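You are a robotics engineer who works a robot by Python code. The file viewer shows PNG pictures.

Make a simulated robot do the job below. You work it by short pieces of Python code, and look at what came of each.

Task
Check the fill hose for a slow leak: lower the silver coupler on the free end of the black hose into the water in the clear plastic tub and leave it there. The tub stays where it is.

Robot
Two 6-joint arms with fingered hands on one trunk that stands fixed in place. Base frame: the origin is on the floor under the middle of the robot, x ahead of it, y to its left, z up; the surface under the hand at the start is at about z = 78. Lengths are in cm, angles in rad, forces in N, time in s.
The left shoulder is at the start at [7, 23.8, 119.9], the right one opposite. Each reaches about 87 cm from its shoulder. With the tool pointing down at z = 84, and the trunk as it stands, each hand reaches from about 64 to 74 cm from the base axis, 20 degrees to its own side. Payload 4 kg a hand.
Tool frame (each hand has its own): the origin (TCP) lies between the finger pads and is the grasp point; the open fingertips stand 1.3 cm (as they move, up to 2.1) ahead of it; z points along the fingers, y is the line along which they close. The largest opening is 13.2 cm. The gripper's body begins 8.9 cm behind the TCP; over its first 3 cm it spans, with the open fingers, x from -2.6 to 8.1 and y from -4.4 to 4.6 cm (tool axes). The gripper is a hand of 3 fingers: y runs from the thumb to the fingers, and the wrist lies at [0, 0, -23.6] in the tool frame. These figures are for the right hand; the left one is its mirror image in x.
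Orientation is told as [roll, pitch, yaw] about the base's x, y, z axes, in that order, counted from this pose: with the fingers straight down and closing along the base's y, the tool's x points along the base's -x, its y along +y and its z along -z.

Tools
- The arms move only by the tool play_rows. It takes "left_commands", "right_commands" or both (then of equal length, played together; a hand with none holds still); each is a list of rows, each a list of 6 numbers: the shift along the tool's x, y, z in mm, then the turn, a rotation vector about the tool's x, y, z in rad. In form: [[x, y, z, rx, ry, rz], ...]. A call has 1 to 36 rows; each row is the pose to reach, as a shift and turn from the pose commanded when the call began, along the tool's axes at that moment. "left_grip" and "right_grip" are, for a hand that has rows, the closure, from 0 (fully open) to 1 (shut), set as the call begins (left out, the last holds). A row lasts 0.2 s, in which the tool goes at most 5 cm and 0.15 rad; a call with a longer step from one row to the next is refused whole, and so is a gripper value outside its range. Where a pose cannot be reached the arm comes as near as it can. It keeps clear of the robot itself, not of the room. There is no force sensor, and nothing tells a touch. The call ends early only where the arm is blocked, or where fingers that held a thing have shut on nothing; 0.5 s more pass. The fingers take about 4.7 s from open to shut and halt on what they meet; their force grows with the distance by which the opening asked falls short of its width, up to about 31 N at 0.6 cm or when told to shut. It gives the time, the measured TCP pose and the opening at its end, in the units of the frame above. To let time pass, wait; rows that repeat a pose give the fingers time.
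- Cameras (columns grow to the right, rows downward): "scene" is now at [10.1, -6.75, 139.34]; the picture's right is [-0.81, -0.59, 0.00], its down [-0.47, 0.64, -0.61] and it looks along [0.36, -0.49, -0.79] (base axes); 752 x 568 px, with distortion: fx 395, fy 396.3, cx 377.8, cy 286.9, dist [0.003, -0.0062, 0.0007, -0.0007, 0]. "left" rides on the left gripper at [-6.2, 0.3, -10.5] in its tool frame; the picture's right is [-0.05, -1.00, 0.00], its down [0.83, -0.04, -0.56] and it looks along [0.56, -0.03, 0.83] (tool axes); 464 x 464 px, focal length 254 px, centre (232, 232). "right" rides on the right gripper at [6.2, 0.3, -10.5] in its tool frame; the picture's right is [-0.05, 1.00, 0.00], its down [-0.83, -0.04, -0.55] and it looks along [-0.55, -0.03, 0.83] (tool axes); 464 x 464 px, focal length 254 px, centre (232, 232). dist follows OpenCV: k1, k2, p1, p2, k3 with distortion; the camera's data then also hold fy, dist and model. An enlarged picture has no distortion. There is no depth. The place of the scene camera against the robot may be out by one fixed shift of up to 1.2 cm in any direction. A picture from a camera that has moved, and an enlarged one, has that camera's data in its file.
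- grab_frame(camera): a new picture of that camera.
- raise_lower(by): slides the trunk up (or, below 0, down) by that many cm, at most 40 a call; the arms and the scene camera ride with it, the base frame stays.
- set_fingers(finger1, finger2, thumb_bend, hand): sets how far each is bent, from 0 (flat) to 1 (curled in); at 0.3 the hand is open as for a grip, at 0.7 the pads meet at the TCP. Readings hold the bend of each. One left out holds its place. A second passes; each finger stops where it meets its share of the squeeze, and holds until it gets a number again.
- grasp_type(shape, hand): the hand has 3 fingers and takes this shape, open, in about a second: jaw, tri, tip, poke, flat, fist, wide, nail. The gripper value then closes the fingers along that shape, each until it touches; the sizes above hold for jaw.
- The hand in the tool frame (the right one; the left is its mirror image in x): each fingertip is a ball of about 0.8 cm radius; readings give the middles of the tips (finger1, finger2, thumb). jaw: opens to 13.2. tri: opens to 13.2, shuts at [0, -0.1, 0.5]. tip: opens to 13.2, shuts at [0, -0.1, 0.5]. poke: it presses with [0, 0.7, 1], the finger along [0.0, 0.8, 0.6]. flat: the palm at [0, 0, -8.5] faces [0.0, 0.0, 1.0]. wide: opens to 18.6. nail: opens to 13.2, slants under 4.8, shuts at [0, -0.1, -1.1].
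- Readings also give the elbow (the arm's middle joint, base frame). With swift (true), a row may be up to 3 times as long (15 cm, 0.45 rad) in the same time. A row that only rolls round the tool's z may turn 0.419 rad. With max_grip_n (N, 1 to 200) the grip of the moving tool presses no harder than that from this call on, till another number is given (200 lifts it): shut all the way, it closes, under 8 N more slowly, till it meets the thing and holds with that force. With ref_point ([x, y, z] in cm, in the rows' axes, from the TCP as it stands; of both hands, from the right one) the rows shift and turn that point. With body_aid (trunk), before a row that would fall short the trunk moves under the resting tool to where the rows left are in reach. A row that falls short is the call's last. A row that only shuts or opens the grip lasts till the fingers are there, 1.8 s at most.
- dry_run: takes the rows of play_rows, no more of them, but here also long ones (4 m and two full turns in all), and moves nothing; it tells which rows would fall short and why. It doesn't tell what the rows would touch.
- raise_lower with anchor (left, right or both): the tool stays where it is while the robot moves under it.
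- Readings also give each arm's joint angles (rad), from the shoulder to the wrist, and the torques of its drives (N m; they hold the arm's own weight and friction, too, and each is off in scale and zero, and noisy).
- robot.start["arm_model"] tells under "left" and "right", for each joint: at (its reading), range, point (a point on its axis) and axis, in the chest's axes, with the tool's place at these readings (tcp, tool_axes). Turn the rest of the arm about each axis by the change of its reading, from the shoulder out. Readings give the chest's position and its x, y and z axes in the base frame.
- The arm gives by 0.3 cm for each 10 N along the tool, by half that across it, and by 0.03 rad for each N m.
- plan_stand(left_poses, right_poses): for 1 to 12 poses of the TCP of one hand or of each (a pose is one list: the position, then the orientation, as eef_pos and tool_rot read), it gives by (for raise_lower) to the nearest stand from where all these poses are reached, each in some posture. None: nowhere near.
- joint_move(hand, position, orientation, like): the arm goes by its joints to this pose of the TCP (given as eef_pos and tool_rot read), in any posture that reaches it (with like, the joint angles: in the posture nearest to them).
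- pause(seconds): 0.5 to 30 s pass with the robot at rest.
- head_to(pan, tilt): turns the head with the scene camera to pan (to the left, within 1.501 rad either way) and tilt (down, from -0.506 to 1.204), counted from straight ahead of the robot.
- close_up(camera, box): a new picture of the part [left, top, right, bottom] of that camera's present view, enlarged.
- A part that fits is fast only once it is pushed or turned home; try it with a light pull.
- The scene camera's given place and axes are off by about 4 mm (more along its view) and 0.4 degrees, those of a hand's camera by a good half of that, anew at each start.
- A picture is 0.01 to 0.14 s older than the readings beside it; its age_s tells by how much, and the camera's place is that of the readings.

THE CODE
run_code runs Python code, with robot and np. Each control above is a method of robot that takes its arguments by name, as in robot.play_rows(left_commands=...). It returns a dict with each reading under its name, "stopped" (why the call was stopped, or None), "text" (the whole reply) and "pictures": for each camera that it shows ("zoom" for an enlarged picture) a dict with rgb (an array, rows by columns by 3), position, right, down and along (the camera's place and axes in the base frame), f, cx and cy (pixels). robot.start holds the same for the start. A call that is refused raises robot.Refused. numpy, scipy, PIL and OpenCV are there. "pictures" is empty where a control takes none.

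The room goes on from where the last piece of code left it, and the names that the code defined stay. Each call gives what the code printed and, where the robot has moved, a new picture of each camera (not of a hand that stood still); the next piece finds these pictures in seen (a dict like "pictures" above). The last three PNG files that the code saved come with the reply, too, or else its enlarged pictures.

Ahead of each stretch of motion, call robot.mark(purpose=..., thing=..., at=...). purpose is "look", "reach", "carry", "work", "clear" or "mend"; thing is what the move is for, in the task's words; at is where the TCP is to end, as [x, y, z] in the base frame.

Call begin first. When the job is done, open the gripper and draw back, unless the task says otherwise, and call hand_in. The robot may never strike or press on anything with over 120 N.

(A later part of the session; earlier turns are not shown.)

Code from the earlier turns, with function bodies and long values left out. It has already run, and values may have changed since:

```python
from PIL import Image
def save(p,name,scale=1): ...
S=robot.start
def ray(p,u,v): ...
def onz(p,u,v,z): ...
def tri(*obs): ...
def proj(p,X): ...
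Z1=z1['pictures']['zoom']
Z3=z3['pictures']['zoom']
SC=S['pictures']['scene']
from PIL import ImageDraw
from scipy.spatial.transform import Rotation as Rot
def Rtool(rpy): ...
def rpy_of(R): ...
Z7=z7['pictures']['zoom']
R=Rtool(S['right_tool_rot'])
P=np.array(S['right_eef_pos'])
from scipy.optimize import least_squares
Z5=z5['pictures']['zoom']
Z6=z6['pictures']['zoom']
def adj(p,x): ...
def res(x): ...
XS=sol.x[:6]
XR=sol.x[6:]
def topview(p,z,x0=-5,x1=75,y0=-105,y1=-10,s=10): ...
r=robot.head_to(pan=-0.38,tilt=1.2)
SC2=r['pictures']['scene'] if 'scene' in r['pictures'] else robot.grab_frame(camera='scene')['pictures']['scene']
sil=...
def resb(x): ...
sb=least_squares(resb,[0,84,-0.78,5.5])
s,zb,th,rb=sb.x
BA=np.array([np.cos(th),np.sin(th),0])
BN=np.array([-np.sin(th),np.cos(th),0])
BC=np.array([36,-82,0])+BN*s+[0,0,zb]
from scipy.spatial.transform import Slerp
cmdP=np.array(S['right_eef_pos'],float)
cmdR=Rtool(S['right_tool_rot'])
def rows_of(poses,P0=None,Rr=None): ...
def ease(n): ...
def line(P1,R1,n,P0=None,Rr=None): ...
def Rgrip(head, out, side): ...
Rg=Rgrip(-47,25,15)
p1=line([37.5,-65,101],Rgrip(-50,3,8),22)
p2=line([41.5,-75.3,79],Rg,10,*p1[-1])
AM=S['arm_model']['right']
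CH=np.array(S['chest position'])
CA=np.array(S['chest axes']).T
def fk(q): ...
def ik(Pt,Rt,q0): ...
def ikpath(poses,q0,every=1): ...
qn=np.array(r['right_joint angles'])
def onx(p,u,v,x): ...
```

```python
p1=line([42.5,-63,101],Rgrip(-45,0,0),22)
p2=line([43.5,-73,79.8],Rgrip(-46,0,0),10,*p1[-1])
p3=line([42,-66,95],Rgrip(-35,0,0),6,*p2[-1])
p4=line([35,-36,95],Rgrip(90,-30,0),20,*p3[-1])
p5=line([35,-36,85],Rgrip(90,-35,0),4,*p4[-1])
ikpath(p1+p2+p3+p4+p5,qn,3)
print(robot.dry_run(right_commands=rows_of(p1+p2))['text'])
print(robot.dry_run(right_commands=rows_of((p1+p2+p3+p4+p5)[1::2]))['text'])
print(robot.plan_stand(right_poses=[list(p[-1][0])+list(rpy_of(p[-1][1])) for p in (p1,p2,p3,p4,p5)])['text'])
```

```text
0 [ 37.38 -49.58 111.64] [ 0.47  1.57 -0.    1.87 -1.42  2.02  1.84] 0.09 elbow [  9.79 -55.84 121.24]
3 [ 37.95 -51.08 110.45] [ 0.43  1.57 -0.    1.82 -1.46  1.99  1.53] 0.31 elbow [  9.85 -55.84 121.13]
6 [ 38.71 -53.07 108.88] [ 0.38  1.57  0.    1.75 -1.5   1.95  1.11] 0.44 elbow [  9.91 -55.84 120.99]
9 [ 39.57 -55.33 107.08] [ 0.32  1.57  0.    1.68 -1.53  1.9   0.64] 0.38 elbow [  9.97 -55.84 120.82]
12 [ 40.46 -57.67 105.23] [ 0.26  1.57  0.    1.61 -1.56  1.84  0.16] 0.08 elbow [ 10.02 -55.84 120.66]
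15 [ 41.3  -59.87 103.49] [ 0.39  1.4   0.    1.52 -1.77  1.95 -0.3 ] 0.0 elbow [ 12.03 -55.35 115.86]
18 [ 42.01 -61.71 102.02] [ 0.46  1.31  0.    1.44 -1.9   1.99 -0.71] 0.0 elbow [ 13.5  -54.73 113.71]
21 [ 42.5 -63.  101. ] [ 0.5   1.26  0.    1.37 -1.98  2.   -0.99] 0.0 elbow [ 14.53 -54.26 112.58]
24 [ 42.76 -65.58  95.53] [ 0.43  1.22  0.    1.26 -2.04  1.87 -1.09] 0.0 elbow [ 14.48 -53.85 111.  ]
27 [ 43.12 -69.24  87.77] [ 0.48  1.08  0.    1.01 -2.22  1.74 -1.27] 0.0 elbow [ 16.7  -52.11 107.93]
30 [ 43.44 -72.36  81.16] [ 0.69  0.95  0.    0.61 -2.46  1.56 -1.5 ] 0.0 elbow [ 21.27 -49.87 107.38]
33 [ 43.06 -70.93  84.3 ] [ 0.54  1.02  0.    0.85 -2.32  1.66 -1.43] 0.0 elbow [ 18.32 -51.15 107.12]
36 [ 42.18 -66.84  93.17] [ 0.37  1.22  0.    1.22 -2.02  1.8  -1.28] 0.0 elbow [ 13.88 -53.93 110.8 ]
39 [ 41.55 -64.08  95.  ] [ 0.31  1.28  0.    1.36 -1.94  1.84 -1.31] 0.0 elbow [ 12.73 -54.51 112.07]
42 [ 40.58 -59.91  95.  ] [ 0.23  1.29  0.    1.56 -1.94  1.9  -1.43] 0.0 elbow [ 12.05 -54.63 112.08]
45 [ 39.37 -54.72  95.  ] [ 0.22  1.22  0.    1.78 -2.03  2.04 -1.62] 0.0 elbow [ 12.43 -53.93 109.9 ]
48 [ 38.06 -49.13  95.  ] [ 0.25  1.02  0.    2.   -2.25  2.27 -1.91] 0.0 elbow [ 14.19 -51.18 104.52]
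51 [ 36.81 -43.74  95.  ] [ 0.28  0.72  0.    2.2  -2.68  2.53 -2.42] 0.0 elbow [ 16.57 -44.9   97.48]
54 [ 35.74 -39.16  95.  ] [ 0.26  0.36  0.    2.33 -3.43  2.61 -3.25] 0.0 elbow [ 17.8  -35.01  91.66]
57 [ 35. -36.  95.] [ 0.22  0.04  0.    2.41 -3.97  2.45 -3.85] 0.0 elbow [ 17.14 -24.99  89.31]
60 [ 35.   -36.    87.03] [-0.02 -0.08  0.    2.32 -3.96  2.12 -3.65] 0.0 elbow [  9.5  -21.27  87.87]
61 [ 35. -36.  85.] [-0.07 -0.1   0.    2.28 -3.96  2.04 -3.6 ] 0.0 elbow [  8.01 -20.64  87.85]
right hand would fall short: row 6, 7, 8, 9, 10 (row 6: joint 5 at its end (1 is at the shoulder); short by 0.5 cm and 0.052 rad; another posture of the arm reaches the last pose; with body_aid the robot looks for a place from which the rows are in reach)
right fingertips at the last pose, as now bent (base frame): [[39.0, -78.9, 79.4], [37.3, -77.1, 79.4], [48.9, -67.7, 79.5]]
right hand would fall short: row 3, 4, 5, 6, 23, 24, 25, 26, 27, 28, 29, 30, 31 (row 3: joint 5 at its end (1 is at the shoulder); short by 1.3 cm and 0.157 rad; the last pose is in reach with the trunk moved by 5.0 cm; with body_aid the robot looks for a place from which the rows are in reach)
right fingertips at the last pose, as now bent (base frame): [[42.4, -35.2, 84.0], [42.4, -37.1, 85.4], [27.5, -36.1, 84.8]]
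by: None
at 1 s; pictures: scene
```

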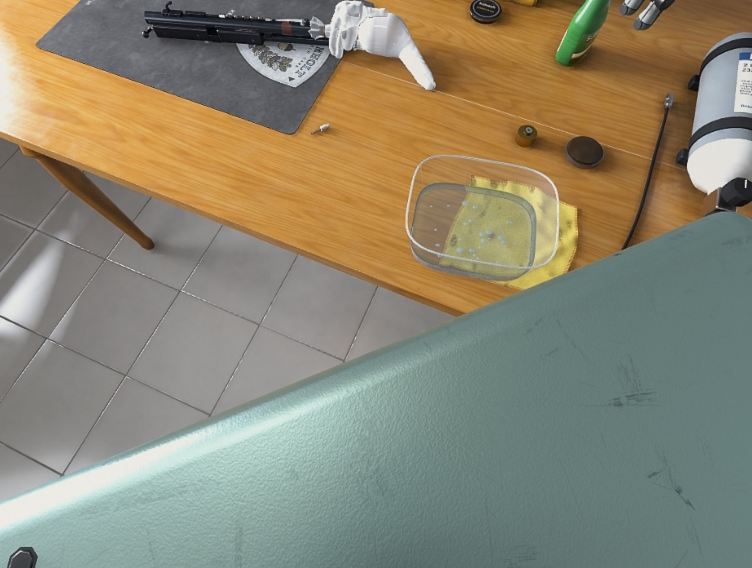

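```python
def ikup(Pt,Rt,q0,dz=0):
    lo=np.array([-4,1.571,-1,0,-7,-4,-7]);hi=np.array([4,3.5,1,3,7,4,7])
    def f(q):
        p,Rm,_=fk(q);return np.r_[p+[0,0,dz]-Pt,30*Rot.from_matrix(Rm@Rt.T).as_rotvec(),0.01*(q-q0)]
    s=least_squares(f,np.clip(q0,lo+1e-3,hi-1e-3),bounds=(lo,hi));return s.x,np.linalg.norm(s.fun[:6])
def ikpathup(poses,q0,every=1,dz=0):
    q=np.array(q0,float)
    for i,(p,Rm) in enumerate(poses):
        q,e=ikup(p,Rm,q,dz)
        if i%every==0 or i==len(poses)-1: print(i,p,q,round(e,2),'elbow',fk(q)[2][3]+[0,0,dz])
    return q
p1=line([46,-65,101],Rgrip(-45,0,0),22)
p2=line([43.5,-73,79.8],Rgrip(-46,0,0),10,*p1[-1])
p3=line([45,-64,95],Rgrip(-35,0,0),6,*p2[-1])
p4=line([35,-36,93],Rgrip(90,-30,0),20,*p3[-1])
p5=line([35,-36,85],Rgrip(90,-35,0),4,*p4[-1])
for dz in (0,-10):
    print(dz);ikpathup(p1+p2+p3+p4+p5,qn,3,dz)
print(robot.dry_run(right_commands=rows_of(p1+p2))['text'])
```

```text
0
0 [ 37.47 -49.64 111.64] [ 0.47  1.57  0.    1.86 -1.43  2.02  1.84] 0.04 elbow [  9.79 -55.84 121.24]
3 [ 38.42 -51.35 110.45] [ 0.42  1.58  0.    1.81 -1.45  1.97  1.51] 0.0 elbow [  9.69 -55.84 121.48]
6 [ 39.68 -53.63 108.88] [ 0.24  1.72  0.    1.72 -1.39  1.79  1.07] 0.0 elbow [  8.89 -55.48 125.25]
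9 [ 41.12 -56.22 107.08] [ 0.07  1.83  0.    1.62 -1.31  1.63  0.57] 0.0 elbow [  9.56 -54.79 128.22]
12 [ 42.61 -58.9  105.23] [-0.11  1.93  0.    1.49 -1.21  1.48  0.06] 0.0 elbow [ 11.37 -53.85 130.59]
15 [ 44.01 -61.41 103.49] [-0.29  2.01  0.    1.36 -1.09  1.37 -0.44] 0.0 elbow [ 13.89 -52.84 132.  ]
18 [ 45.18 -63.52 102.02] [-0.45  2.07  0.    1.23 -0.96  1.3  -0.87] 0.0 elbow [ 16.48 -51.92 132.43]
21 [ 46. -65. 101.] [-0.56  2.11  0.    1.13 -0.86  1.27 -1.17] 0.0 elbow [ 18.48 -51.25 132.25]
24 [ 45.35 -67.06  95.53] [-0.72  2.09  0.    1.07 -0.79  1.16 -1.25] 0.0 elbow [ 19.82 -51.65 129.85]
27 [ 44.44 -69.99  87.77] [-1.06  2.12  0.    0.89 -0.51  1.03 -1.45] 0.0 elbow [ 23.25 -51.08 125.47]
30 [ 43.66 -72.49  81.16] [-1.51  2.2   0.    0.57 -0.06  1.04 -1.68] 0.0 elbow [ 26.15 -49.7  118.14]
33 [ 43.94 -70.33  84.3 ] [-1.2   2.14  0.    0.84 -0.38  0.97 -1.57] 0.0 elbow [ 24.41 -50.72 123.37]
36 [ 44.82 -65.08  93.17] [-0.68  2.05  0.    1.19 -0.88  1.1  -1.31] 0.0 elbow [ 18.74 -52.25 129.44]
39 [ 44.36 -62.21  94.87] [-0.56  2.04  0.    1.33 -1.02  1.16 -1.32] 0.0 elbow [ 17.38 -52.39 130.51]
42 [ 42.97 -58.31  94.59] [-0.5   2.05  0.    1.52 -1.17  1.19 -1.4 ] 0.0 elbow [ 16.82 -52.28 131.31]
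45 [ 41.24 -53.47  94.25] [-0.48  2.1   0.    1.74 -1.29  1.19 -1.51] 0.0 elbow [ 17.31 -51.38 132.96]
48 [ 39.38 -48.25  93.88] [-0.51  2.25  0.    1.97 -1.36  1.13 -1.62] 0.0 elbow [ 19.55 -48.68 136.08]
51 [ 37.58 -43.22  93.52] [-0.56  2.5   0.    2.17 -1.4   0.98 -1.71] 0.0 elbow [ 23.27 -42.94 140.1 ]
54 [ 36.05 -38.95  93.21] [-0.6   2.82  0.    2.31 -1.4   0.77 -1.77] 0.0 elbow [ 26.71 -34.05 143.28]
57 [ 35. -36.  93.] [-0.61  3.11  0.    2.4  -1.39  0.56 -1.81] 0.0 elbow [ 27.99 -24.95 144.37]
60 [ 35.   -36.    86.62] [-0.88  3.22  0.    2.31 -1.6   0.54 -1.47] 0.0 elbow [ 33.72 -21.3  137.86]
61 [ 35. -36.  85.] [-0.95  3.24  0.    2.28 -1.63  0.55 -1.4 ] 0.0 elbow [ 34.81 -20.64 136.  ]
-10
0 [ 37.47 -49.64 111.64] [ 0.19  2.21  0.    1.66 -0.92  1.71  1.59] 0.0 elbow [  6.38 -49.6  129.11]
3 [ 38.42 -51.35 110.45] [ 0.15  2.18  0.    1.62 -0.96  1.7   1.29] 0.0 elbow [  7.27 -50.14 128.38]
6 [ 39.68 -53.63 108.88] [ 0.09  2.15  0.    1.55 -0.99  1.67  0.9 ] 0.0 elbow [  8.51 -50.59 127.67]
9 [ 41.12 -56.22 107.08] [ 0.    2.14 -0.    1.46 -1.    1.63  0.43] 0.0 elbow [ 10.11 -50.77 127.19]
12 [ 42.61 -58.9  105.23] [-0.11  2.15 -0.    1.35 -0.98  1.58 -0.06] 0.0 elbow [ 12.07 -50.65 126.93]
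15 [ 44.01 -61.41 103.49] [-0.24  2.17  0.    1.23 -0.93  1.53 -0.53] 0.0 elbow [ 14.33 -50.31 126.65]
18 [ 45.18 -63.52 102.02] [-0.37  2.19  0.    1.11 -0.87  1.49 -0.94] 0.0 elbow [ 16.59 -49.88 126.19]
21 [ 46. -65. 101.] [-0.47  2.21 -0.    1.01 -0.81  1.47 -1.23] 0.0 elbow [ 18.37 -49.52 125.63]
24 [ 45.35 -67.06  95.53] [-0.53  2.14 -0.    1.02 -0.83  1.38 -1.25] 0.0 elbow [ 18.41 -50.87 123.14]
27 [ 44.44 -69.99  87.77] [-0.73  2.08 -0.    0.94 -0.75  1.24 -1.35] 0.0 elbow [ 19.9 -51.7 119.6]
30 [ 43.66 -72.49  81.16] [-1.03  2.1  -0.    0.78 -0.51  1.14 -1.51] 0.0 elbow [ 22.67 -51.38 115.66]
33 [ 43.94 -70.33  84.3 ] [-0.81  2.07 -0.    0.94 -0.72  1.17 -1.42] 0.0 elbow [ 20.31 -51.93 118.27]
36 [ 44.82 -65.08  93.17] [-0.45  2.07 -0.    1.17 -0.94  1.33 -1.3 ] 0.0 elbow [ 16.58 -51.87 122.47]
39 [ 44.36 -62.21  94.87] [-0.37  2.09  0.    1.29 -1.01  1.38 -1.34] 0.0 elbow [ 15.59 -51.63 123.65]
42 [ 42.97 -58.31  94.59] [-0.29  2.1   0.    1.49 -1.12  1.41 -1.45] 0.0 elbow [ 14.64 -51.53 124.39]
45 [ 41.24 -53.47  94.25] [-0.25  2.14  0.    1.72 -1.2   1.42 -1.59] 0.0 elbow [ 14.32 -50.72 125.99]
48 [ 39.38 -48.25  93.88] [-0.25  2.27 -0.    1.96 -1.22  1.35 -1.75] 0.0 elbow [ 15.05 -48.26 129.24]
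51 [ 37.58 -43.22  93.52] [-0.26  2.5  -0.    2.17 -1.19  1.18 -1.93] 0.0 elbow [ 16.65 -42.89 133.98]
54 [ 36.05 -38.95  93.21] [-0.27  2.81 -0.    2.32 -1.1   0.94 -2.12] 0.0 elbow [ 17.98 -34.24 138.33]
57 [ 35. -36.  93.] [-0.25  3.1   0.    2.42 -0.95  0.71 -2.34] 0.0 elbow [ 17.95 -25.   140.17]
60 [ 35.   -36.    86.62] [-0.51  3.24  0.    2.42 -1.16  0.56 -1.99] 0.0 elbow [ 25.25 -20.71 136.31]
61 [ 35. -36.  85.] [-0.58  3.27  0.    2.41 -1.22  0.54 -1.89] 0.0 elbow [ 26.97 -19.74 134.9 ]
right hand would fall short: row 29, 30, 31, 32 (row 29: joint 1 at its end (1 is at the shoulder); short by 0.5 cm and 0.0 rad; another posture of the arm reaches the last pose; with body_aid the robot looks for a place from which the rows are in reach)
right fingertips at the last pose, as now bent (base frame): [[39.0, -78.9, 79.4], [37.3, -77.1, 79.4], [48.9, -67.7, 79.5]]
at 1 s; pictures: scene
```

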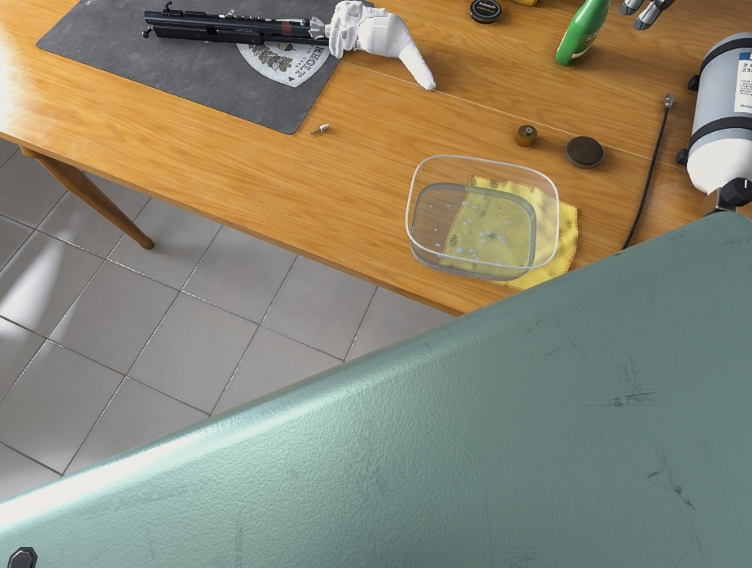

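```python
robot.mark(purpose="reach",thing="black hose near the silver coupler",at=[43.5,-68.5,98.5])
r=robot.raise_lower(by=-12)
print(r['stopped'],r['right_eef_pos'],r['right_tool_rot'],r['right_joint angles'],r['chest position'])
cmdP=np.array(r['right_eef_pos'],float);cmdR=Rtool(r['right_tool_rot'])
def dzof(r): return r['chest position'][2]-CH[2]
def bez(Pc,P1,R1,n):
    sl=Slerp([0,1],Rot.from_matrix([cmdR,R1]));Pc=np.array(Pc,float);P1=np.array(P1,float)
    return [((1-t)**2*cmdP+2*t*(1-t)*Pc+t*t*P1,sl(t).as_matrix()) for t in ease(n)]
path=bez([43,-56,99.8],[43.5,-68.5,98.5],Rgrip(-47,0,0),21)
ikpathup(path,r['right_joint angles'],3,dzof(r))
dr=robot.dry_run(right_commands=rows_of(path));print(dr['text'])
def play(poses,**kw):
    global cmdP,cmdR,r
    r=robot.play_rows(right_commands=rows_of(poses),**kw)
    cmdP,cmdR=poses[-1][0].copy(),poses[-1][1].copy()
    print('stopped',r['stopped'],'cmd',cmdP,np.round(rpy_of(cmdR),3).tolist())
    for k in('time_s','right_eef_pos','right_tool_rot','right_width','right_bend','right_fingertips','right_joint angles','right_joint torques','chest position'):print(k,r[k])
    return r
if 'fall short' not in dr['text'] and r['stopped'] is None:
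    play(path,right_grip=0.32)
```

```text
None [37.36, -49.11, 99.95] [0.0, 0.002, 0.0] [0.417, 1.66, 0.0, 1.874, -1.356, 1.943, 1.895] [0.14, -0.02, 107.91]
0 [ 37.66 -49.49  99.94] [ 0.35  1.73  0.    1.86 -1.32  1.87  1.8 ] 0.0 elbow [  8.2  -55.45 113.67]
3 [ 38.87 -51.19  99.88] [ 0.23  1.85  0.    1.78 -1.25  1.74  1.44] 0.0 elbow [  8.01 -54.57 117.33]
6 [ 40.25 -53.69  99.76] [ 0.11  1.94  0.    1.66 -1.19  1.65  0.97] 0.0 elbow [  8.8  -53.66 119.84]
9 [ 41.53 -56.83  99.55] [-0.    2.01  0.    1.53 -1.14  1.59  0.44] 0.0 elbow [ 10.16 -52.86 121.45]
12 [ 42.51 -60.38  99.27] [-0.12  2.05  0.    1.37 -1.08  1.54 -0.11] 0.0 elbow [ 11.91 -52.18 122.36]
15 [ 43.12 -63.94  98.95] [-0.25  2.09  0.    1.2  -1.    1.52 -0.63] 0.0 elbow [ 13.94 -51.59 122.68]
18 [ 43.42 -67.01  98.65] [-0.37  2.12  0.    1.03 -0.92  1.51 -1.06] 0.0 elbow [ 16.02 -51.1  122.5 ]
20 [ 43.5 -68.5  98.5] [-0.44  2.14  0.    0.94 -0.87  1.51 -1.27] 0.0 elbow [ 17.19 -50.85 122.2 ]
every row is in reach
right fingertips at the last pose, as now bent (base frame): [[38.7, -74.4, 98.1], [37.1, -72.7, 98.1], [48.8, -63.4, 98.2]]
stopped None cmd [ 43.5 -68.5  98.5] [0.0, 0.0, 2.321]
time_s 8.5
right_eef_pos [43.46, -68.62, 98.57]
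right_tool_rot [0.003, 0.002, 2.324]
right_width 8.66
right_bend [0.43, 0.43, 0.45]
right_fingertips [[1.29, 5.21, 0.68], [-1.24, 5.26, 0.6], [0.05, -5.39, 0.51]]
right_joint angles [-0.428, 2.136, 0.0, 0.951, -0.881, 1.513, -1.267]
right_joint torques [10.09, 14.78, -1.31, -3.18, -0.08, 0.0, 0.03]
chest position [0.18, -0.04, 107.91]
at 9 s; pictures: scene, right, left
```

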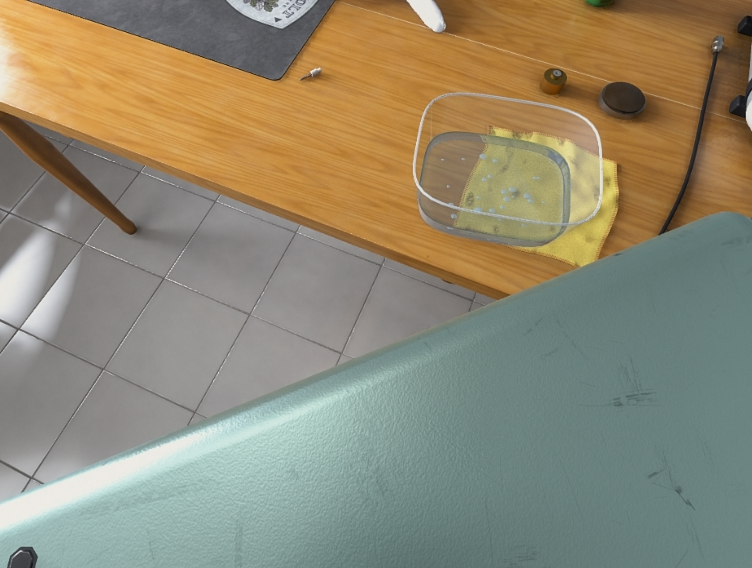

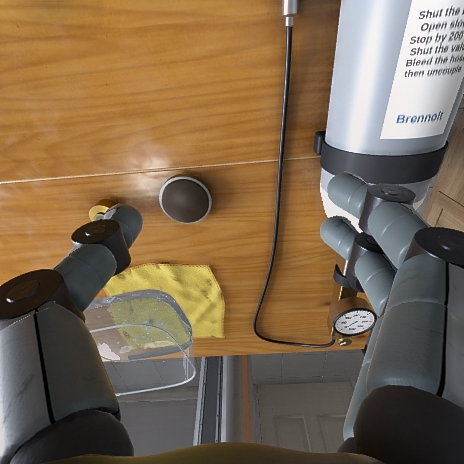

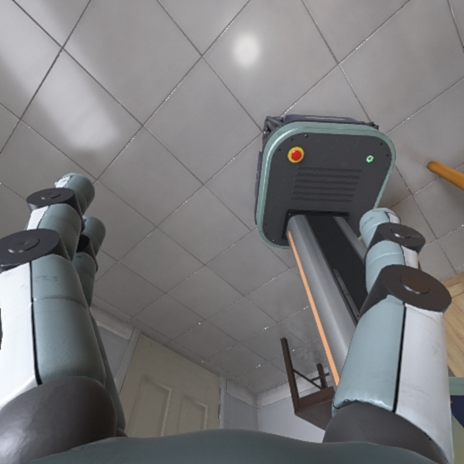

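```python
RC2=seen['right'];SC3=seen['scene']
print({a:b for a,b in RC2.items() if a!='rgb'})
ZA=robot.close_up(camera='right',box=[240,240,390,390])['pictures']['zoom'];save(ZA,'a.png',2)
ZB=robot.close_up(camera='right',box=[200,0,380,180])['pictures']['zoom'];save(ZB,'b.png',2)
topview(RC2,78,x0=-15).save('c.png')
```

```text
{'position': array([ 47.44, -73.4 , 109.31]), 'right': array([-0.76, -0.65,  0.  ]), 'down': array([-0.54,  0.64,  0.55]), 'along': array([-0.36,  0.42, -0.83]), 'f': 253.8, 'cx': 232.0, 'cy': 232.0, 'age_s': 0.096}
at 9 s; pictures: a.png, b.png, c.png
```

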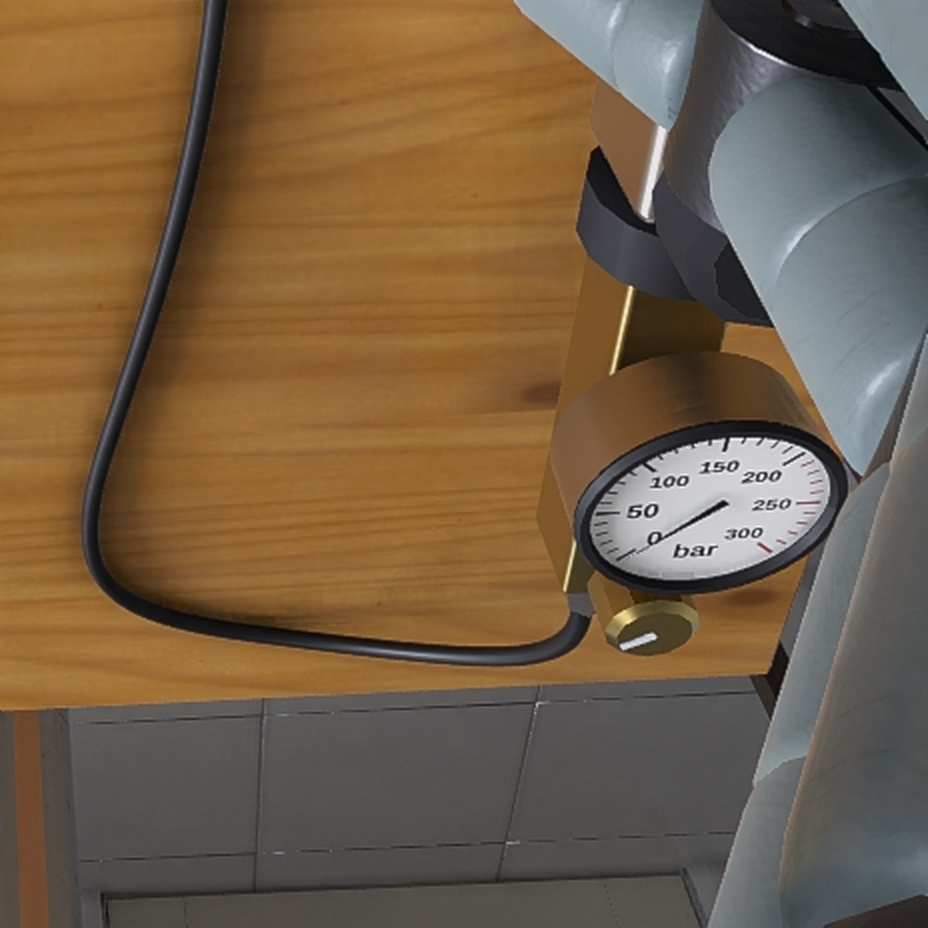

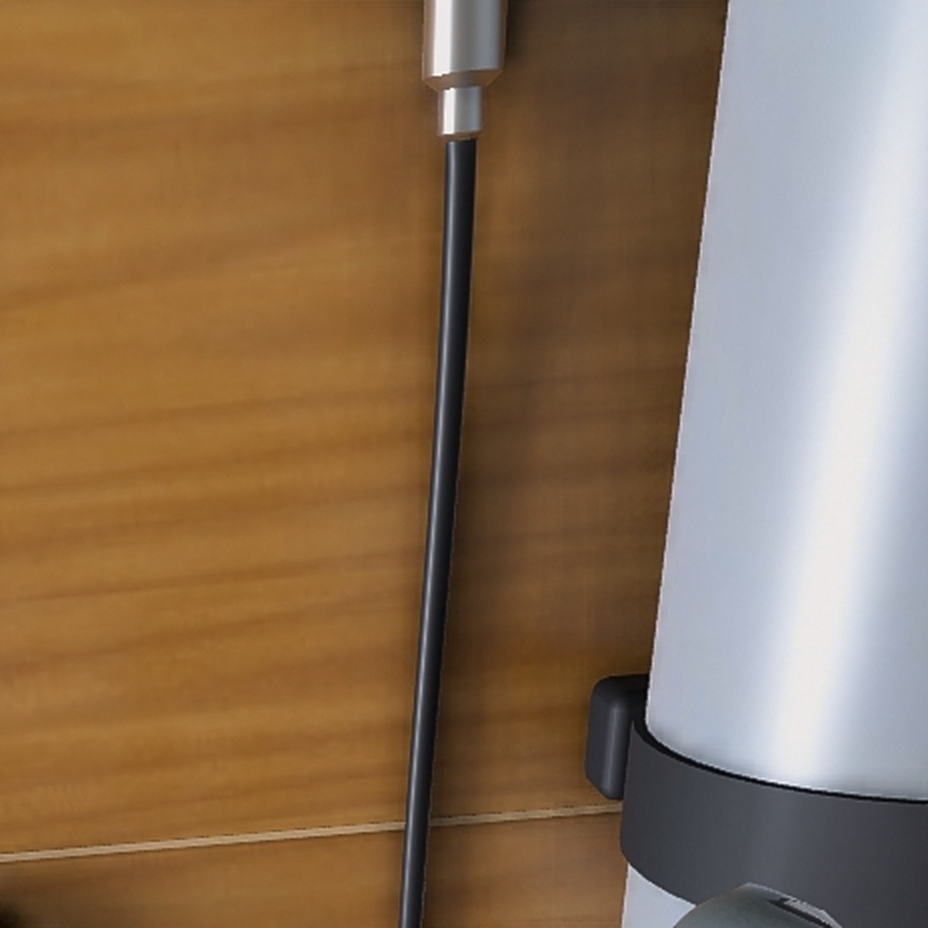

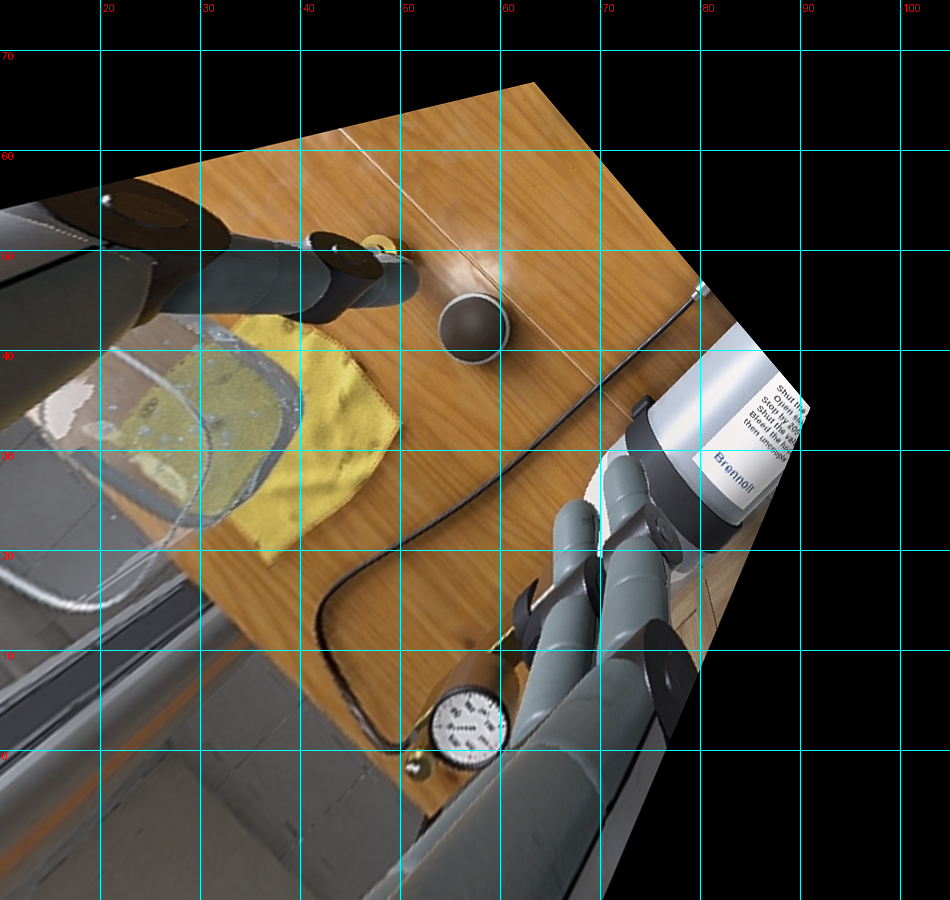

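```python
print('coupler base',tri((Z6,240,203),(ZB,461/2,139/2)))
print('seam x',tri((Z3,207,223),(ZB,418/2,824/2)))
print('tin',tri((Z3,362,293),(RC2,185.5,199)))
print('cloth',tri((Z3,443,159),(RC2,208,264.5)))
print('fixed end',onz(ZA,291,306,83.7))
P2=np.array(r['right_eef_pos']);R2=Rtool(r['right_tool_rot'])
def ontool(p,u,v,x,Pt,Rt):
    o,d=ray(p,u,v);o=Rt.T@(o-Pt);d=Rt.T@d;return o+d*(x-o[0])/d[0]
im=Image.fromarray(RC2['rgb']).resize((1392,1392),Image.LANCZOS);d=ImageDraw.Draw(im)
for x,sg in((1.25,1),(0.03,-1)):
    for y in range(3,10):
        a=proj(RC2,P2+R2@[x,sg*y,1.5])*3;b=proj(RC2,P2+R2@[x,sg*y,-9])*3;d.line([*a,*b],fill='yellow');d.text(tuple(a-[0,12]),str(y),fill='red')
    for z in range(-9,2):
        a=proj(RC2,P2+R2@[x,sg*3,z])*3;b=proj(RC2,P2+R2@[x,sg*9,z])*3;d.line([*a,*b],fill='yellow');d.text(tuple(a),str(z),fill='red')
im.save('a.png')
for uv in [(461,139),(457,250),(450,380),(441,520),(430,670),(418,824),(411,925)]:
    X=onz(ZB,uv[0]/2,uv[1]/2,78.4);print(X,'lat',round((X-BC)@BN-rb,2),'along',round((X-BC)@BA,2))
sil+= [(ZB,(u/2,v/2)) for u,v in [(727,10),(700,240),(675,470),(650,690)]]+[(RC2,(447,143)),(RC2,(461,100))]
sb=least_squares(resb,[0,84,-0.78,5.5]);print(sb.x,np.round(sb.fun,2))
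```

```text
coupler base (array([ 45.25, -78.96,  79.19]), [0.11898946053540091, 0.11898946053539626])
seam x (array([ 36.41, -69.73,  78.21]), [0.10394615070406397, 0.1039461507040814])
tin (array([ 42.4 , -58.05,  78.85]), [0.015887261127619373, 0.01588726112759401])
cloth (array([ 33.04, -50.54,  78.4 ]), [0.028270238709563376, 0.028270238709556653])
fixed end [  9.3  -55.08  83.7 ]
[ 45.09 -79.19  78.4 ] lat 2.84 along 4.43
[ 43.92 -78.    78.4 ] lat 2.85 along 2.77
[ 42.46 -76.47  78.4 ] lat 2.9 along 0.65
[ 40.75 -74.63  78.4 ] lat 2.99 along -1.86
[ 38.73 -72.4   78.4 ] lat 3.13 along -4.86
[ 36.4  -69.82  78.4 ] lat 3.31 along -8.34
[ 34.68 -67.94  78.4 ] lat 3.42 along -10.88
[ 0.03 83.21 -0.78  5.23] [ 0.01  0.08  0.08  0.17 -0.   -0.2   0.07  0.08  0.05  0.07  0.06  0.11
 -0.17 -0.14 -0.15 -0.13  0.08 -0.03 -0.19]
at 9 s; pictures: a.png
```

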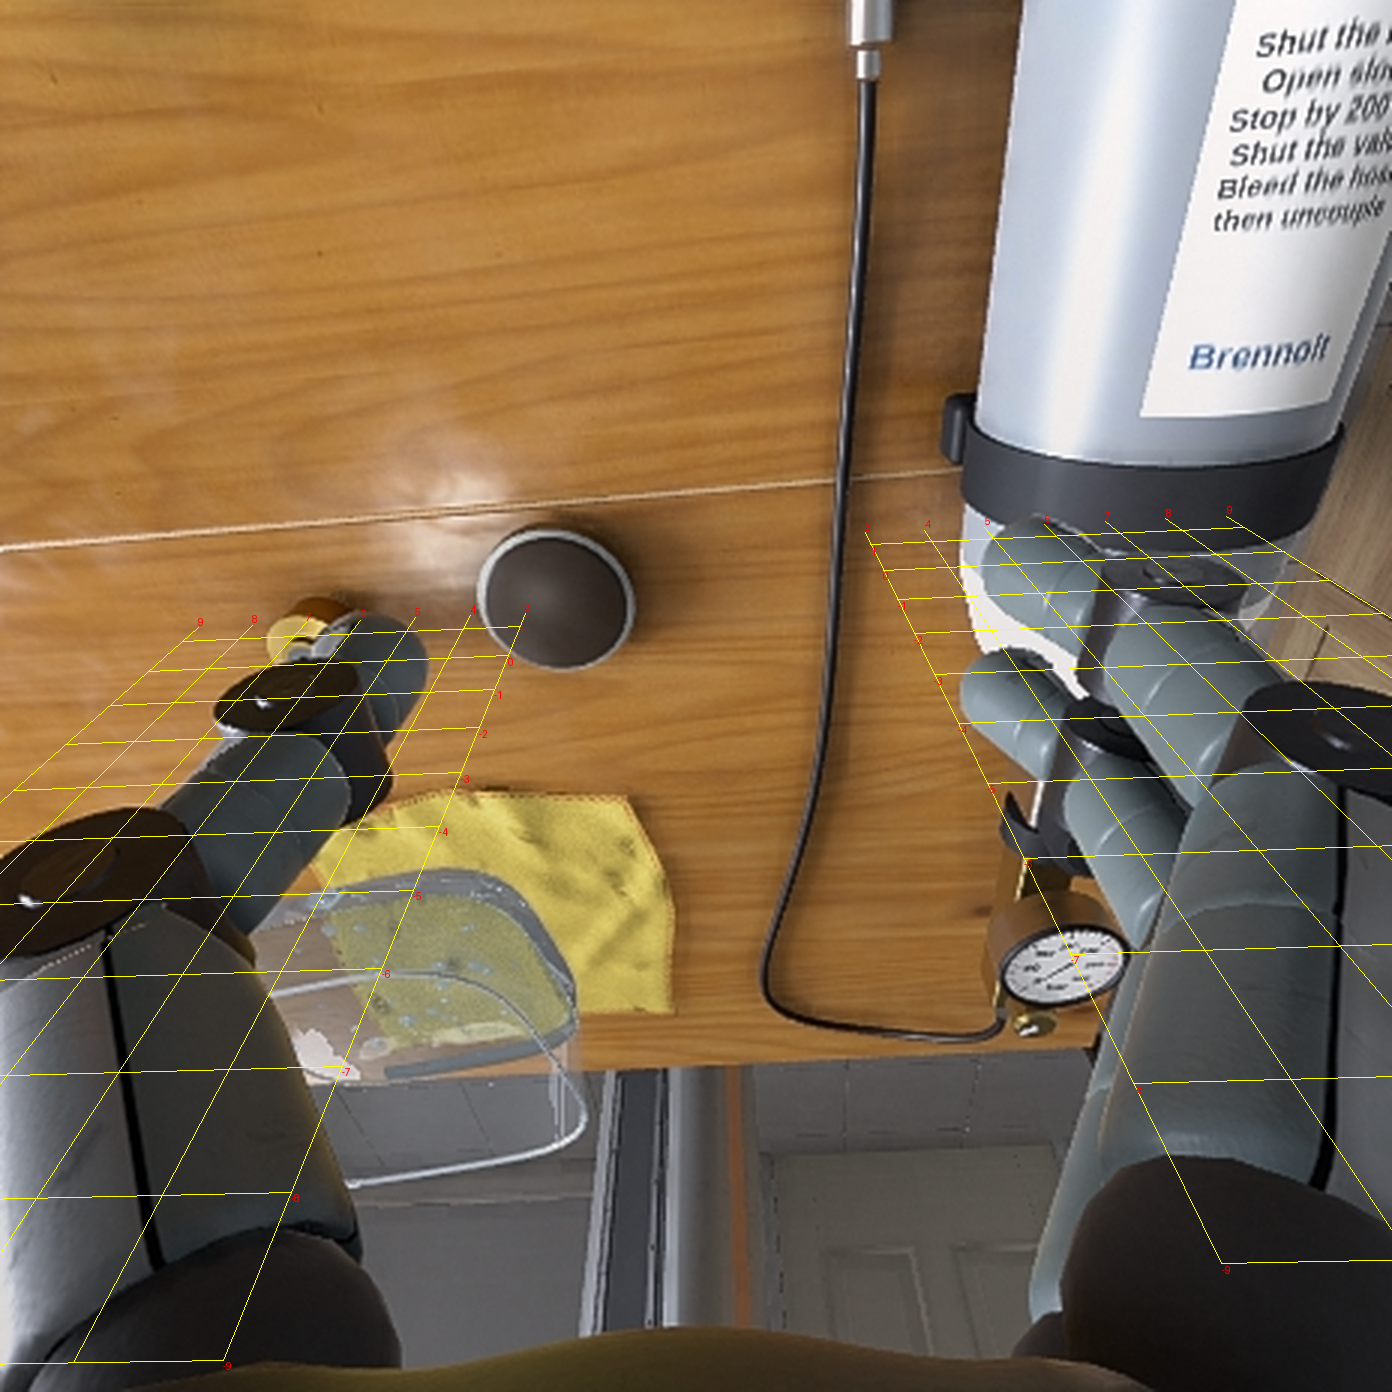

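```python
print('PIP',ontool(RC2,1335/3,730/3,2.35,P2,R2),'DIP',ontool(RC2,1170/3,578/3,2.3,P2,R2))
print('thumb PIP',ontool(RC2,70/3,880/3,1.15,P2,R2),'DIP',ontool(RC2,287/3,693/3,1.1,P2,R2))
ZC=robot.close_up(camera='scene',box=[600,25,752,195])['pictures']['zoom'];save(ZC,'a.png')
from scipy.ndimage import map_coordinates
def prof(p,al,z=78.4,l0=7,l1=10.5):
    ls=np.arange(l0,l1,0.02);X=BC+BA*al+BN*ls[:,None];X[:,2]=z;uv=proj(p,X)
    if uv.min()<0 or uv[:,1].max()>p['rgb'].shape[0]:return np.nan
    im=p['rgb'].astype(float);c=map_coordinates((im[...,0]-im[...,2])/(im[...,0]+im[...,2]+20),[uv[:,1],uv[:,0]],order=1)
    m=c<0.15
    return ls[m].mean() if m.any() else np.nan
ZD=robot.close_up(camera='right',box=[150,0,410,260])['pictures']['zoom']
for al in np.arange(4,-20,-1.5):
    a=prof(ZD,al);b=prof(ZC,al,l0=7,l1=12);c=prof(Z3,al)
    print(al,round(a,2),round(b,2),round(c,2),'diff',round(a-b,2),round(a-c,2))
```

```text
PIP [ 2.35  5.35 -5.78] DIP [ 2.3   5.56 -2.82]
thumb PIP [ 1.15 -5.72 -5.77] DIP [ 1.1  -5.13 -2.57]
4.0 8.07 10.0 8.14 diff -1.93 -0.07
2.5 8.08 10.02 8.16 diff -1.94 -0.08
1.0 8.1 10.07 8.2 diff -1.97 -0.1
-0.5 8.16 10.12 8.23 diff -1.96 -0.07
-2.0 8.23 10.17 8.32 diff -1.94 -0.09
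-3.5 8.28 10.24 8.38 diff -1.96 -0.1
-5.0 8.39 10.33 8.49 diff -1.94 -0.1
-6.5 8.47 10.4 8.57 diff -1.93 -0.1
-8.0 8.54 10.47 8.64 diff -1.93 -0.1
-9.5 8.64 10.52 8.7 diff -1.88 -0.06
-11.0 8.64 10.58 8.78 diff -1.94 -0.14
-12.5 8.72 10.64 8.81 diff -1.92 -0.09
-14.0 8.81 10.69 8.88 diff -1.88 -0.07
-15.5 8.87 10.72 8.94 diff -1.85 -0.07
-17.0 8.94 10.76 9.01 diff -1.82 -0.07
-18.5 9.0 10.79 9.09 diff -1.79 -0.09
at 9 s; pictures: a.png
```

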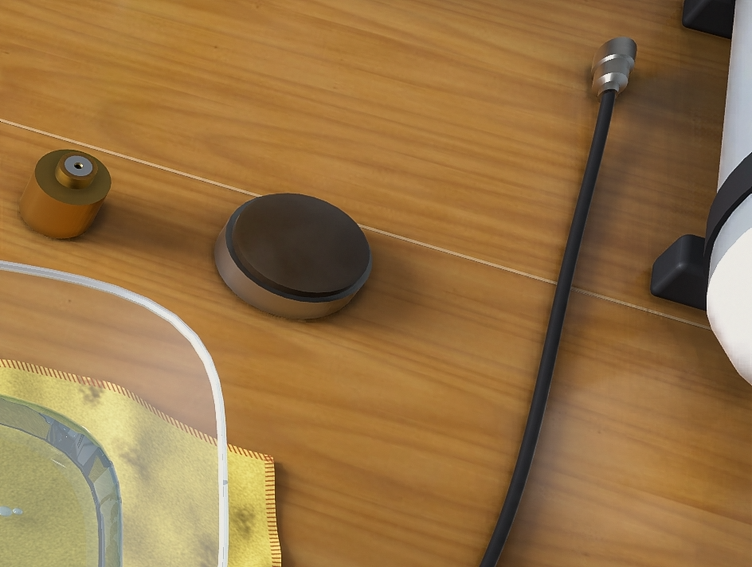

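```python
def BL(al,lat,z):
    X=BC+BA*al+BN*lat;X[2]=z;return X
tgt=BL(-2.0,12.8,82.5)
robot.mark(purpose="reach",thing="black hose near the silver coupler",at=[float(v) for v in BL(-2,12.3,79.5)])
path=bez(BL(-2.3,14,88),tgt,Rgrip(-47.5,0,0),8)
dr=robot.dry_run(right_commands=rows_of(path+[(BL(-2,12.3,79.0),path[-1][1])]));print(dr['text'])
if 'fall short' not in dr['text']:
    play(path)
```

```text
every row is in reach
right fingertips at the last pose, as now bent (base frame): [[40.3, -76.1, 78.5], [38.7, -74.3, 78.5], [47.4, -68.0, 78.7]]
stopped None cmd [ 43.91 -71.27  82.5 ] [0.0, 0.0, 2.313]
time_s 10.7
right_eef_pos [43.79, -71.28, 82.47]
right_tool_rot [0.0, 0.0, 2.315]
right_width 8.66
right_bend [0.43, 0.43, 0.45]
right_fingertips [[1.29, 5.21, 0.68], [-1.24, 5.26, 0.6], [0.05, -5.39, 0.51]]
right_joint angles [-0.829, 2.072, 0.0, 0.899, -0.693, 1.183, -1.374]
right_joint torques [11.43, 11.63, -1.15, -3.79, -0.12, -0.11, 0.02]
chest position [0.18, -0.04, 107.91]
at 11 s; pictures: scene, right
```

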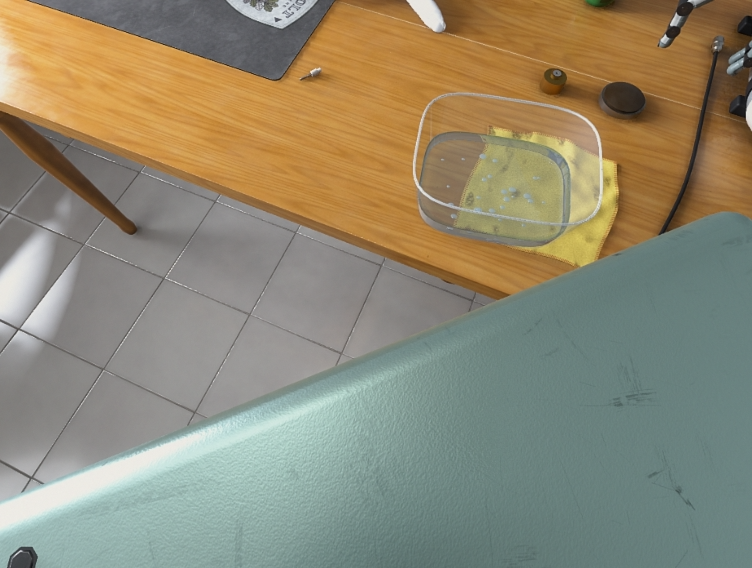

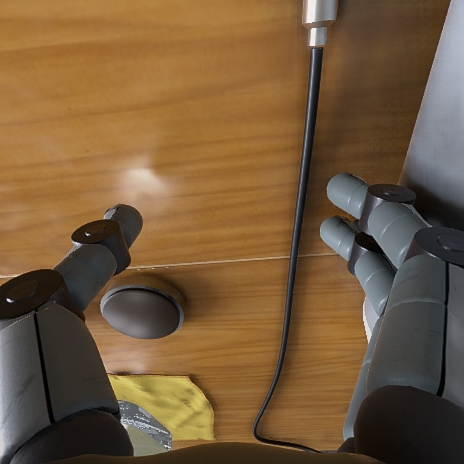

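```python
RC3=seen['right'];P3=np.array(r['right_eef_pos']);R3=Rtool(r['right_tool_rot'])
ZE=robot.close_up(camera='right',box=[250,0,464,214])['pictures']['zoom'];save(ZE,'a.png',2)
ZF=robot.close_up(camera='right',box=[130,140,380,390])['pictures']['zoom'];save(ZF,'b.png',2)
ZG=robot.close_up(camera='scene',box=[632,0,752,120])['pictures']['zoom'];save(ZG,'c.png')
def seam(p,lat,z):
    al=np.arange(-10.5,-6.5,0.01);out=[]
    for l in np.arange(lat-0.5,lat+0.5,0.05):
        X=BC+BA*al[:,None]+BN*l;X[:,2]=z;uv=proj(p,X)-0.5
        out.append(map_coordinates(p['rgb'][...,2].astype(float),[uv[:,1],uv[:,0]],order=1))
    c=np.mean(out,0);c=np.convolve(c,np.ones(11)/11,'same');return al[np.argmax(c)]
for z in (77.5,78,78.5): print(z,[(round(seam(ZD,l,z),2),round(seam(ZF,l,z),2),round(seam(Z3,l,z),2)) for l in (10,13,16)])
for al in (4,2.5,1,-0.5,-2):
    print(al,[round(prof(ZD,al,z)-prof(ZE,al,z),2) for z in (78,78.5,79)],round(prof(ZE,al,78.5),2))
for al in (-2,-4,-7,-10,-13,-16,-19):
    print(al,[round(prof(ZD,al,z)-prof(ZF,al,z),2) for z in (78,78.5,79)],round(prof(ZF,al,78.5),2))
print([( (P3+R3@np.array(t)-BC)@BN) for t in r['right_fingertips']])
```

```text
77.5 [(np.float64(-8.65), np.float64(-9.11), np.float64(-8.04)), (np.float64(-8.65), np.float64(-9.1), np.float64(-8.04)), (np.float64(-8.65), np.float64(-9.09), np.float64(-8.04))]
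78 [(np.float64(-8.48), np.float64(-8.69), np.float64(-8.25)), (np.float64(-8.48), np.float64(-8.68), np.float64(-8.25)), (np.float64(-8.48), np.float64(-8.68), np.float64(-8.25))]
78.5 [(np.float64(-8.31), np.float64(-8.27), np.float64(-8.46)), (np.float64(-8.31), np.float64(-8.26), np.float64(-8.46)), (np.float64(-8.31), np.float64(-8.26), np.float64(-8.46))]
4 [np.float64(0.0), np.float64(-0.06), np.float64(-0.09)] 8.15
2.5 [np.float64(-0.01), np.float64(-0.06), np.float64(-0.1)] 8.16
1 [np.float64(-0.04), np.float64(-0.08), np.float64(-0.13)] 8.2
-0.5 [np.float64(-0.02), np.float64(-0.08), np.float64(-0.11)] 8.26
-2 [np.float64(-0.04), np.float64(-0.09), np.float64(-0.13)] 8.33
-2 [np.float64(-0.05), np.float64(-0.09), np.float64(-0.13)] 8.33
-4 [np.float64(-0.08), np.float64(-0.13), np.float64(-0.16)] 8.45
-7 [np.float64(-0.03), np.float64(-0.09), np.float64(-0.16)] 8.62
-10 [np.float64(-0.08), np.float64(-0.11), np.float64(-0.17)] 8.76
-13 [np.float64(-0.1), np.float64(-0.1), np.float64(-0.18)] 8.89
-16 [np.float64(-0.07), np.float64(-0.13), np.float64(-0.16)] 9.02
-19 [np.float64(-0.07), np.float64(-0.14), np.float64(-0.21)] 9.2
[np.float64(7.44676117007438), np.float64(7.499428310882019), np.float64(18.088335819765838)]
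at 11 s; pictures: a.png, b.png, c.png
```

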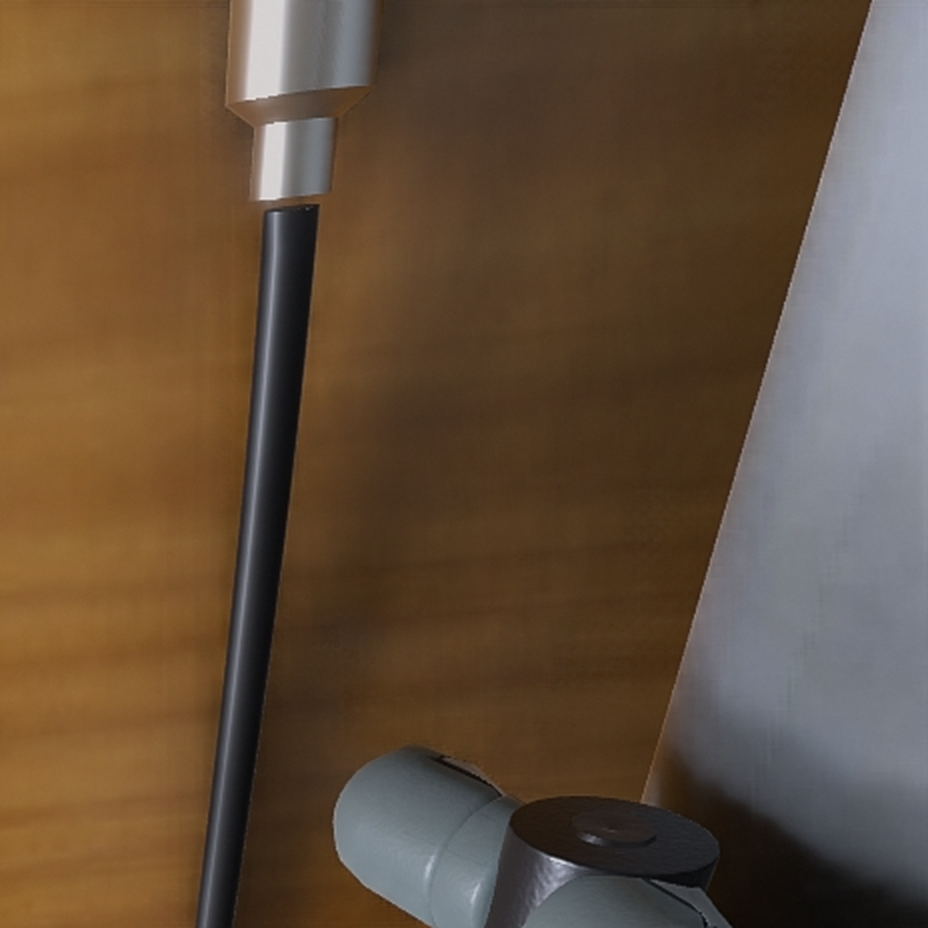

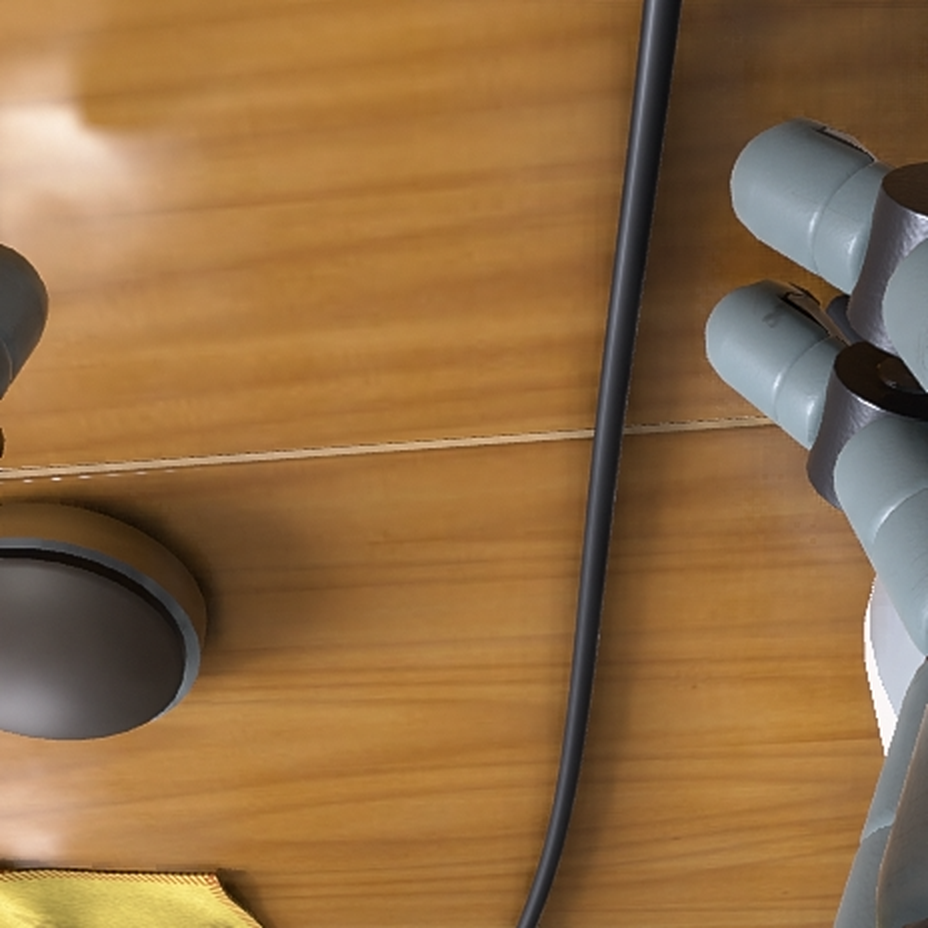

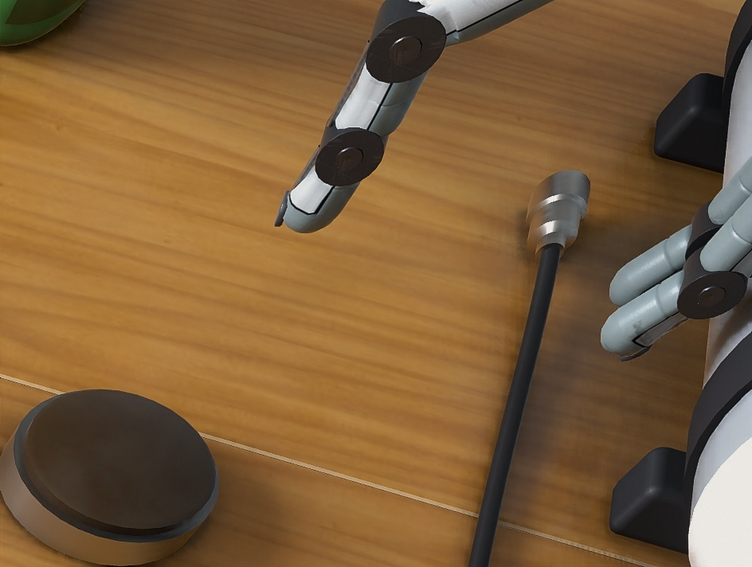

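```python
tipsw=[P3+R3@np.array(t) for t in r['right_fingertips']]
obs=np.array([(798,182),(767,337),(-16,302)])/2
def rc(x):
    q=adj(ZF,x);return np.r_[np.concatenate([proj(q,X)-o for X,o in zip(tipsw,obs)])/2,x[:3]/0.2,x[3:]/0.004]
sc=least_squares(rc,np.zeros(6));print('cam offset tool',R3.T@sc.x[:3],R3.T@sc.x[3:]*57.3,sc.fun)
from scipy.ndimage import gaussian_filter
ZH=robot.close_up(camera='right',box=[20,0,300,280])['pictures']['zoom']
als=np.arange(-9.5,5,0.08);lats=np.arange(9.2,21,0.08);Lg,Ag=np.meshgrid(lats,als)
def warp(p,z):
    X=BC+BA*Ag[...,None]+BN*Lg[...,None];X[...,2]=z;uv=proj(p,X.reshape(-1,3))-0.5
    g=np.log(map_coordinates(p['rgb'][...,:2].astype(float).mean(-1),[uv[:,1],uv[:,0]],order=1,mode='nearest').reshape(Lg.shape)+5)
    return gaussian_filter(g,1.2)-gaussian_filter(g,8)
mask=~((Lg>17)&(Ag<-3))
def rp(x): return ((warp(ZD,x[0])-warp(adj(ZH,np.r_[BA*x[1]+BN*x[2],0,0,x[3]]),x[0]))[mask])
sp=least_squares(rp,[78.3,0,0,0],loss='soft_l1',f_scale=0.01,x_scale=[1,1,1,0.05]);print(sp.x, 'table z with cam offset',sp.x[0]+sc.x[2])
q=adj(ZE,sc.x);print([round(prof(q,al,78.5),2) for al in (2,-0.7,-2)],prof(adj(ZF,sc.x),-3.2,78.5))
for uv in [(868,5),(760,385),(650,780)]:
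    o,d=ray(q,uv[0]/2,uv[1]/2);m=np.cross(BA,d);m/=np.linalg.norm(m);print('bottle side',abs((BC-o)@m))
```

```text
cam offset tool [ 0.3  -0.11  0.24] [ 0.02  0.07 -0.04] [-0.51 -2.11 -0.08  1.84  0.45 -0.02  1.4  -0.73 -1.19 -0.14 -0.28  0.19]
[77.98  0.23 -0.1   0.  ] table z with cam offset 77.74239097895156
[np.float64(8.34), np.float64(8.44), np.float64(8.51)] 8.579999999999968
bottle side 5.228046956023631
bottle side 5.220527104305525
bottle side 5.187849031255187
at 11 s; pictures: 035_zoom.png
```

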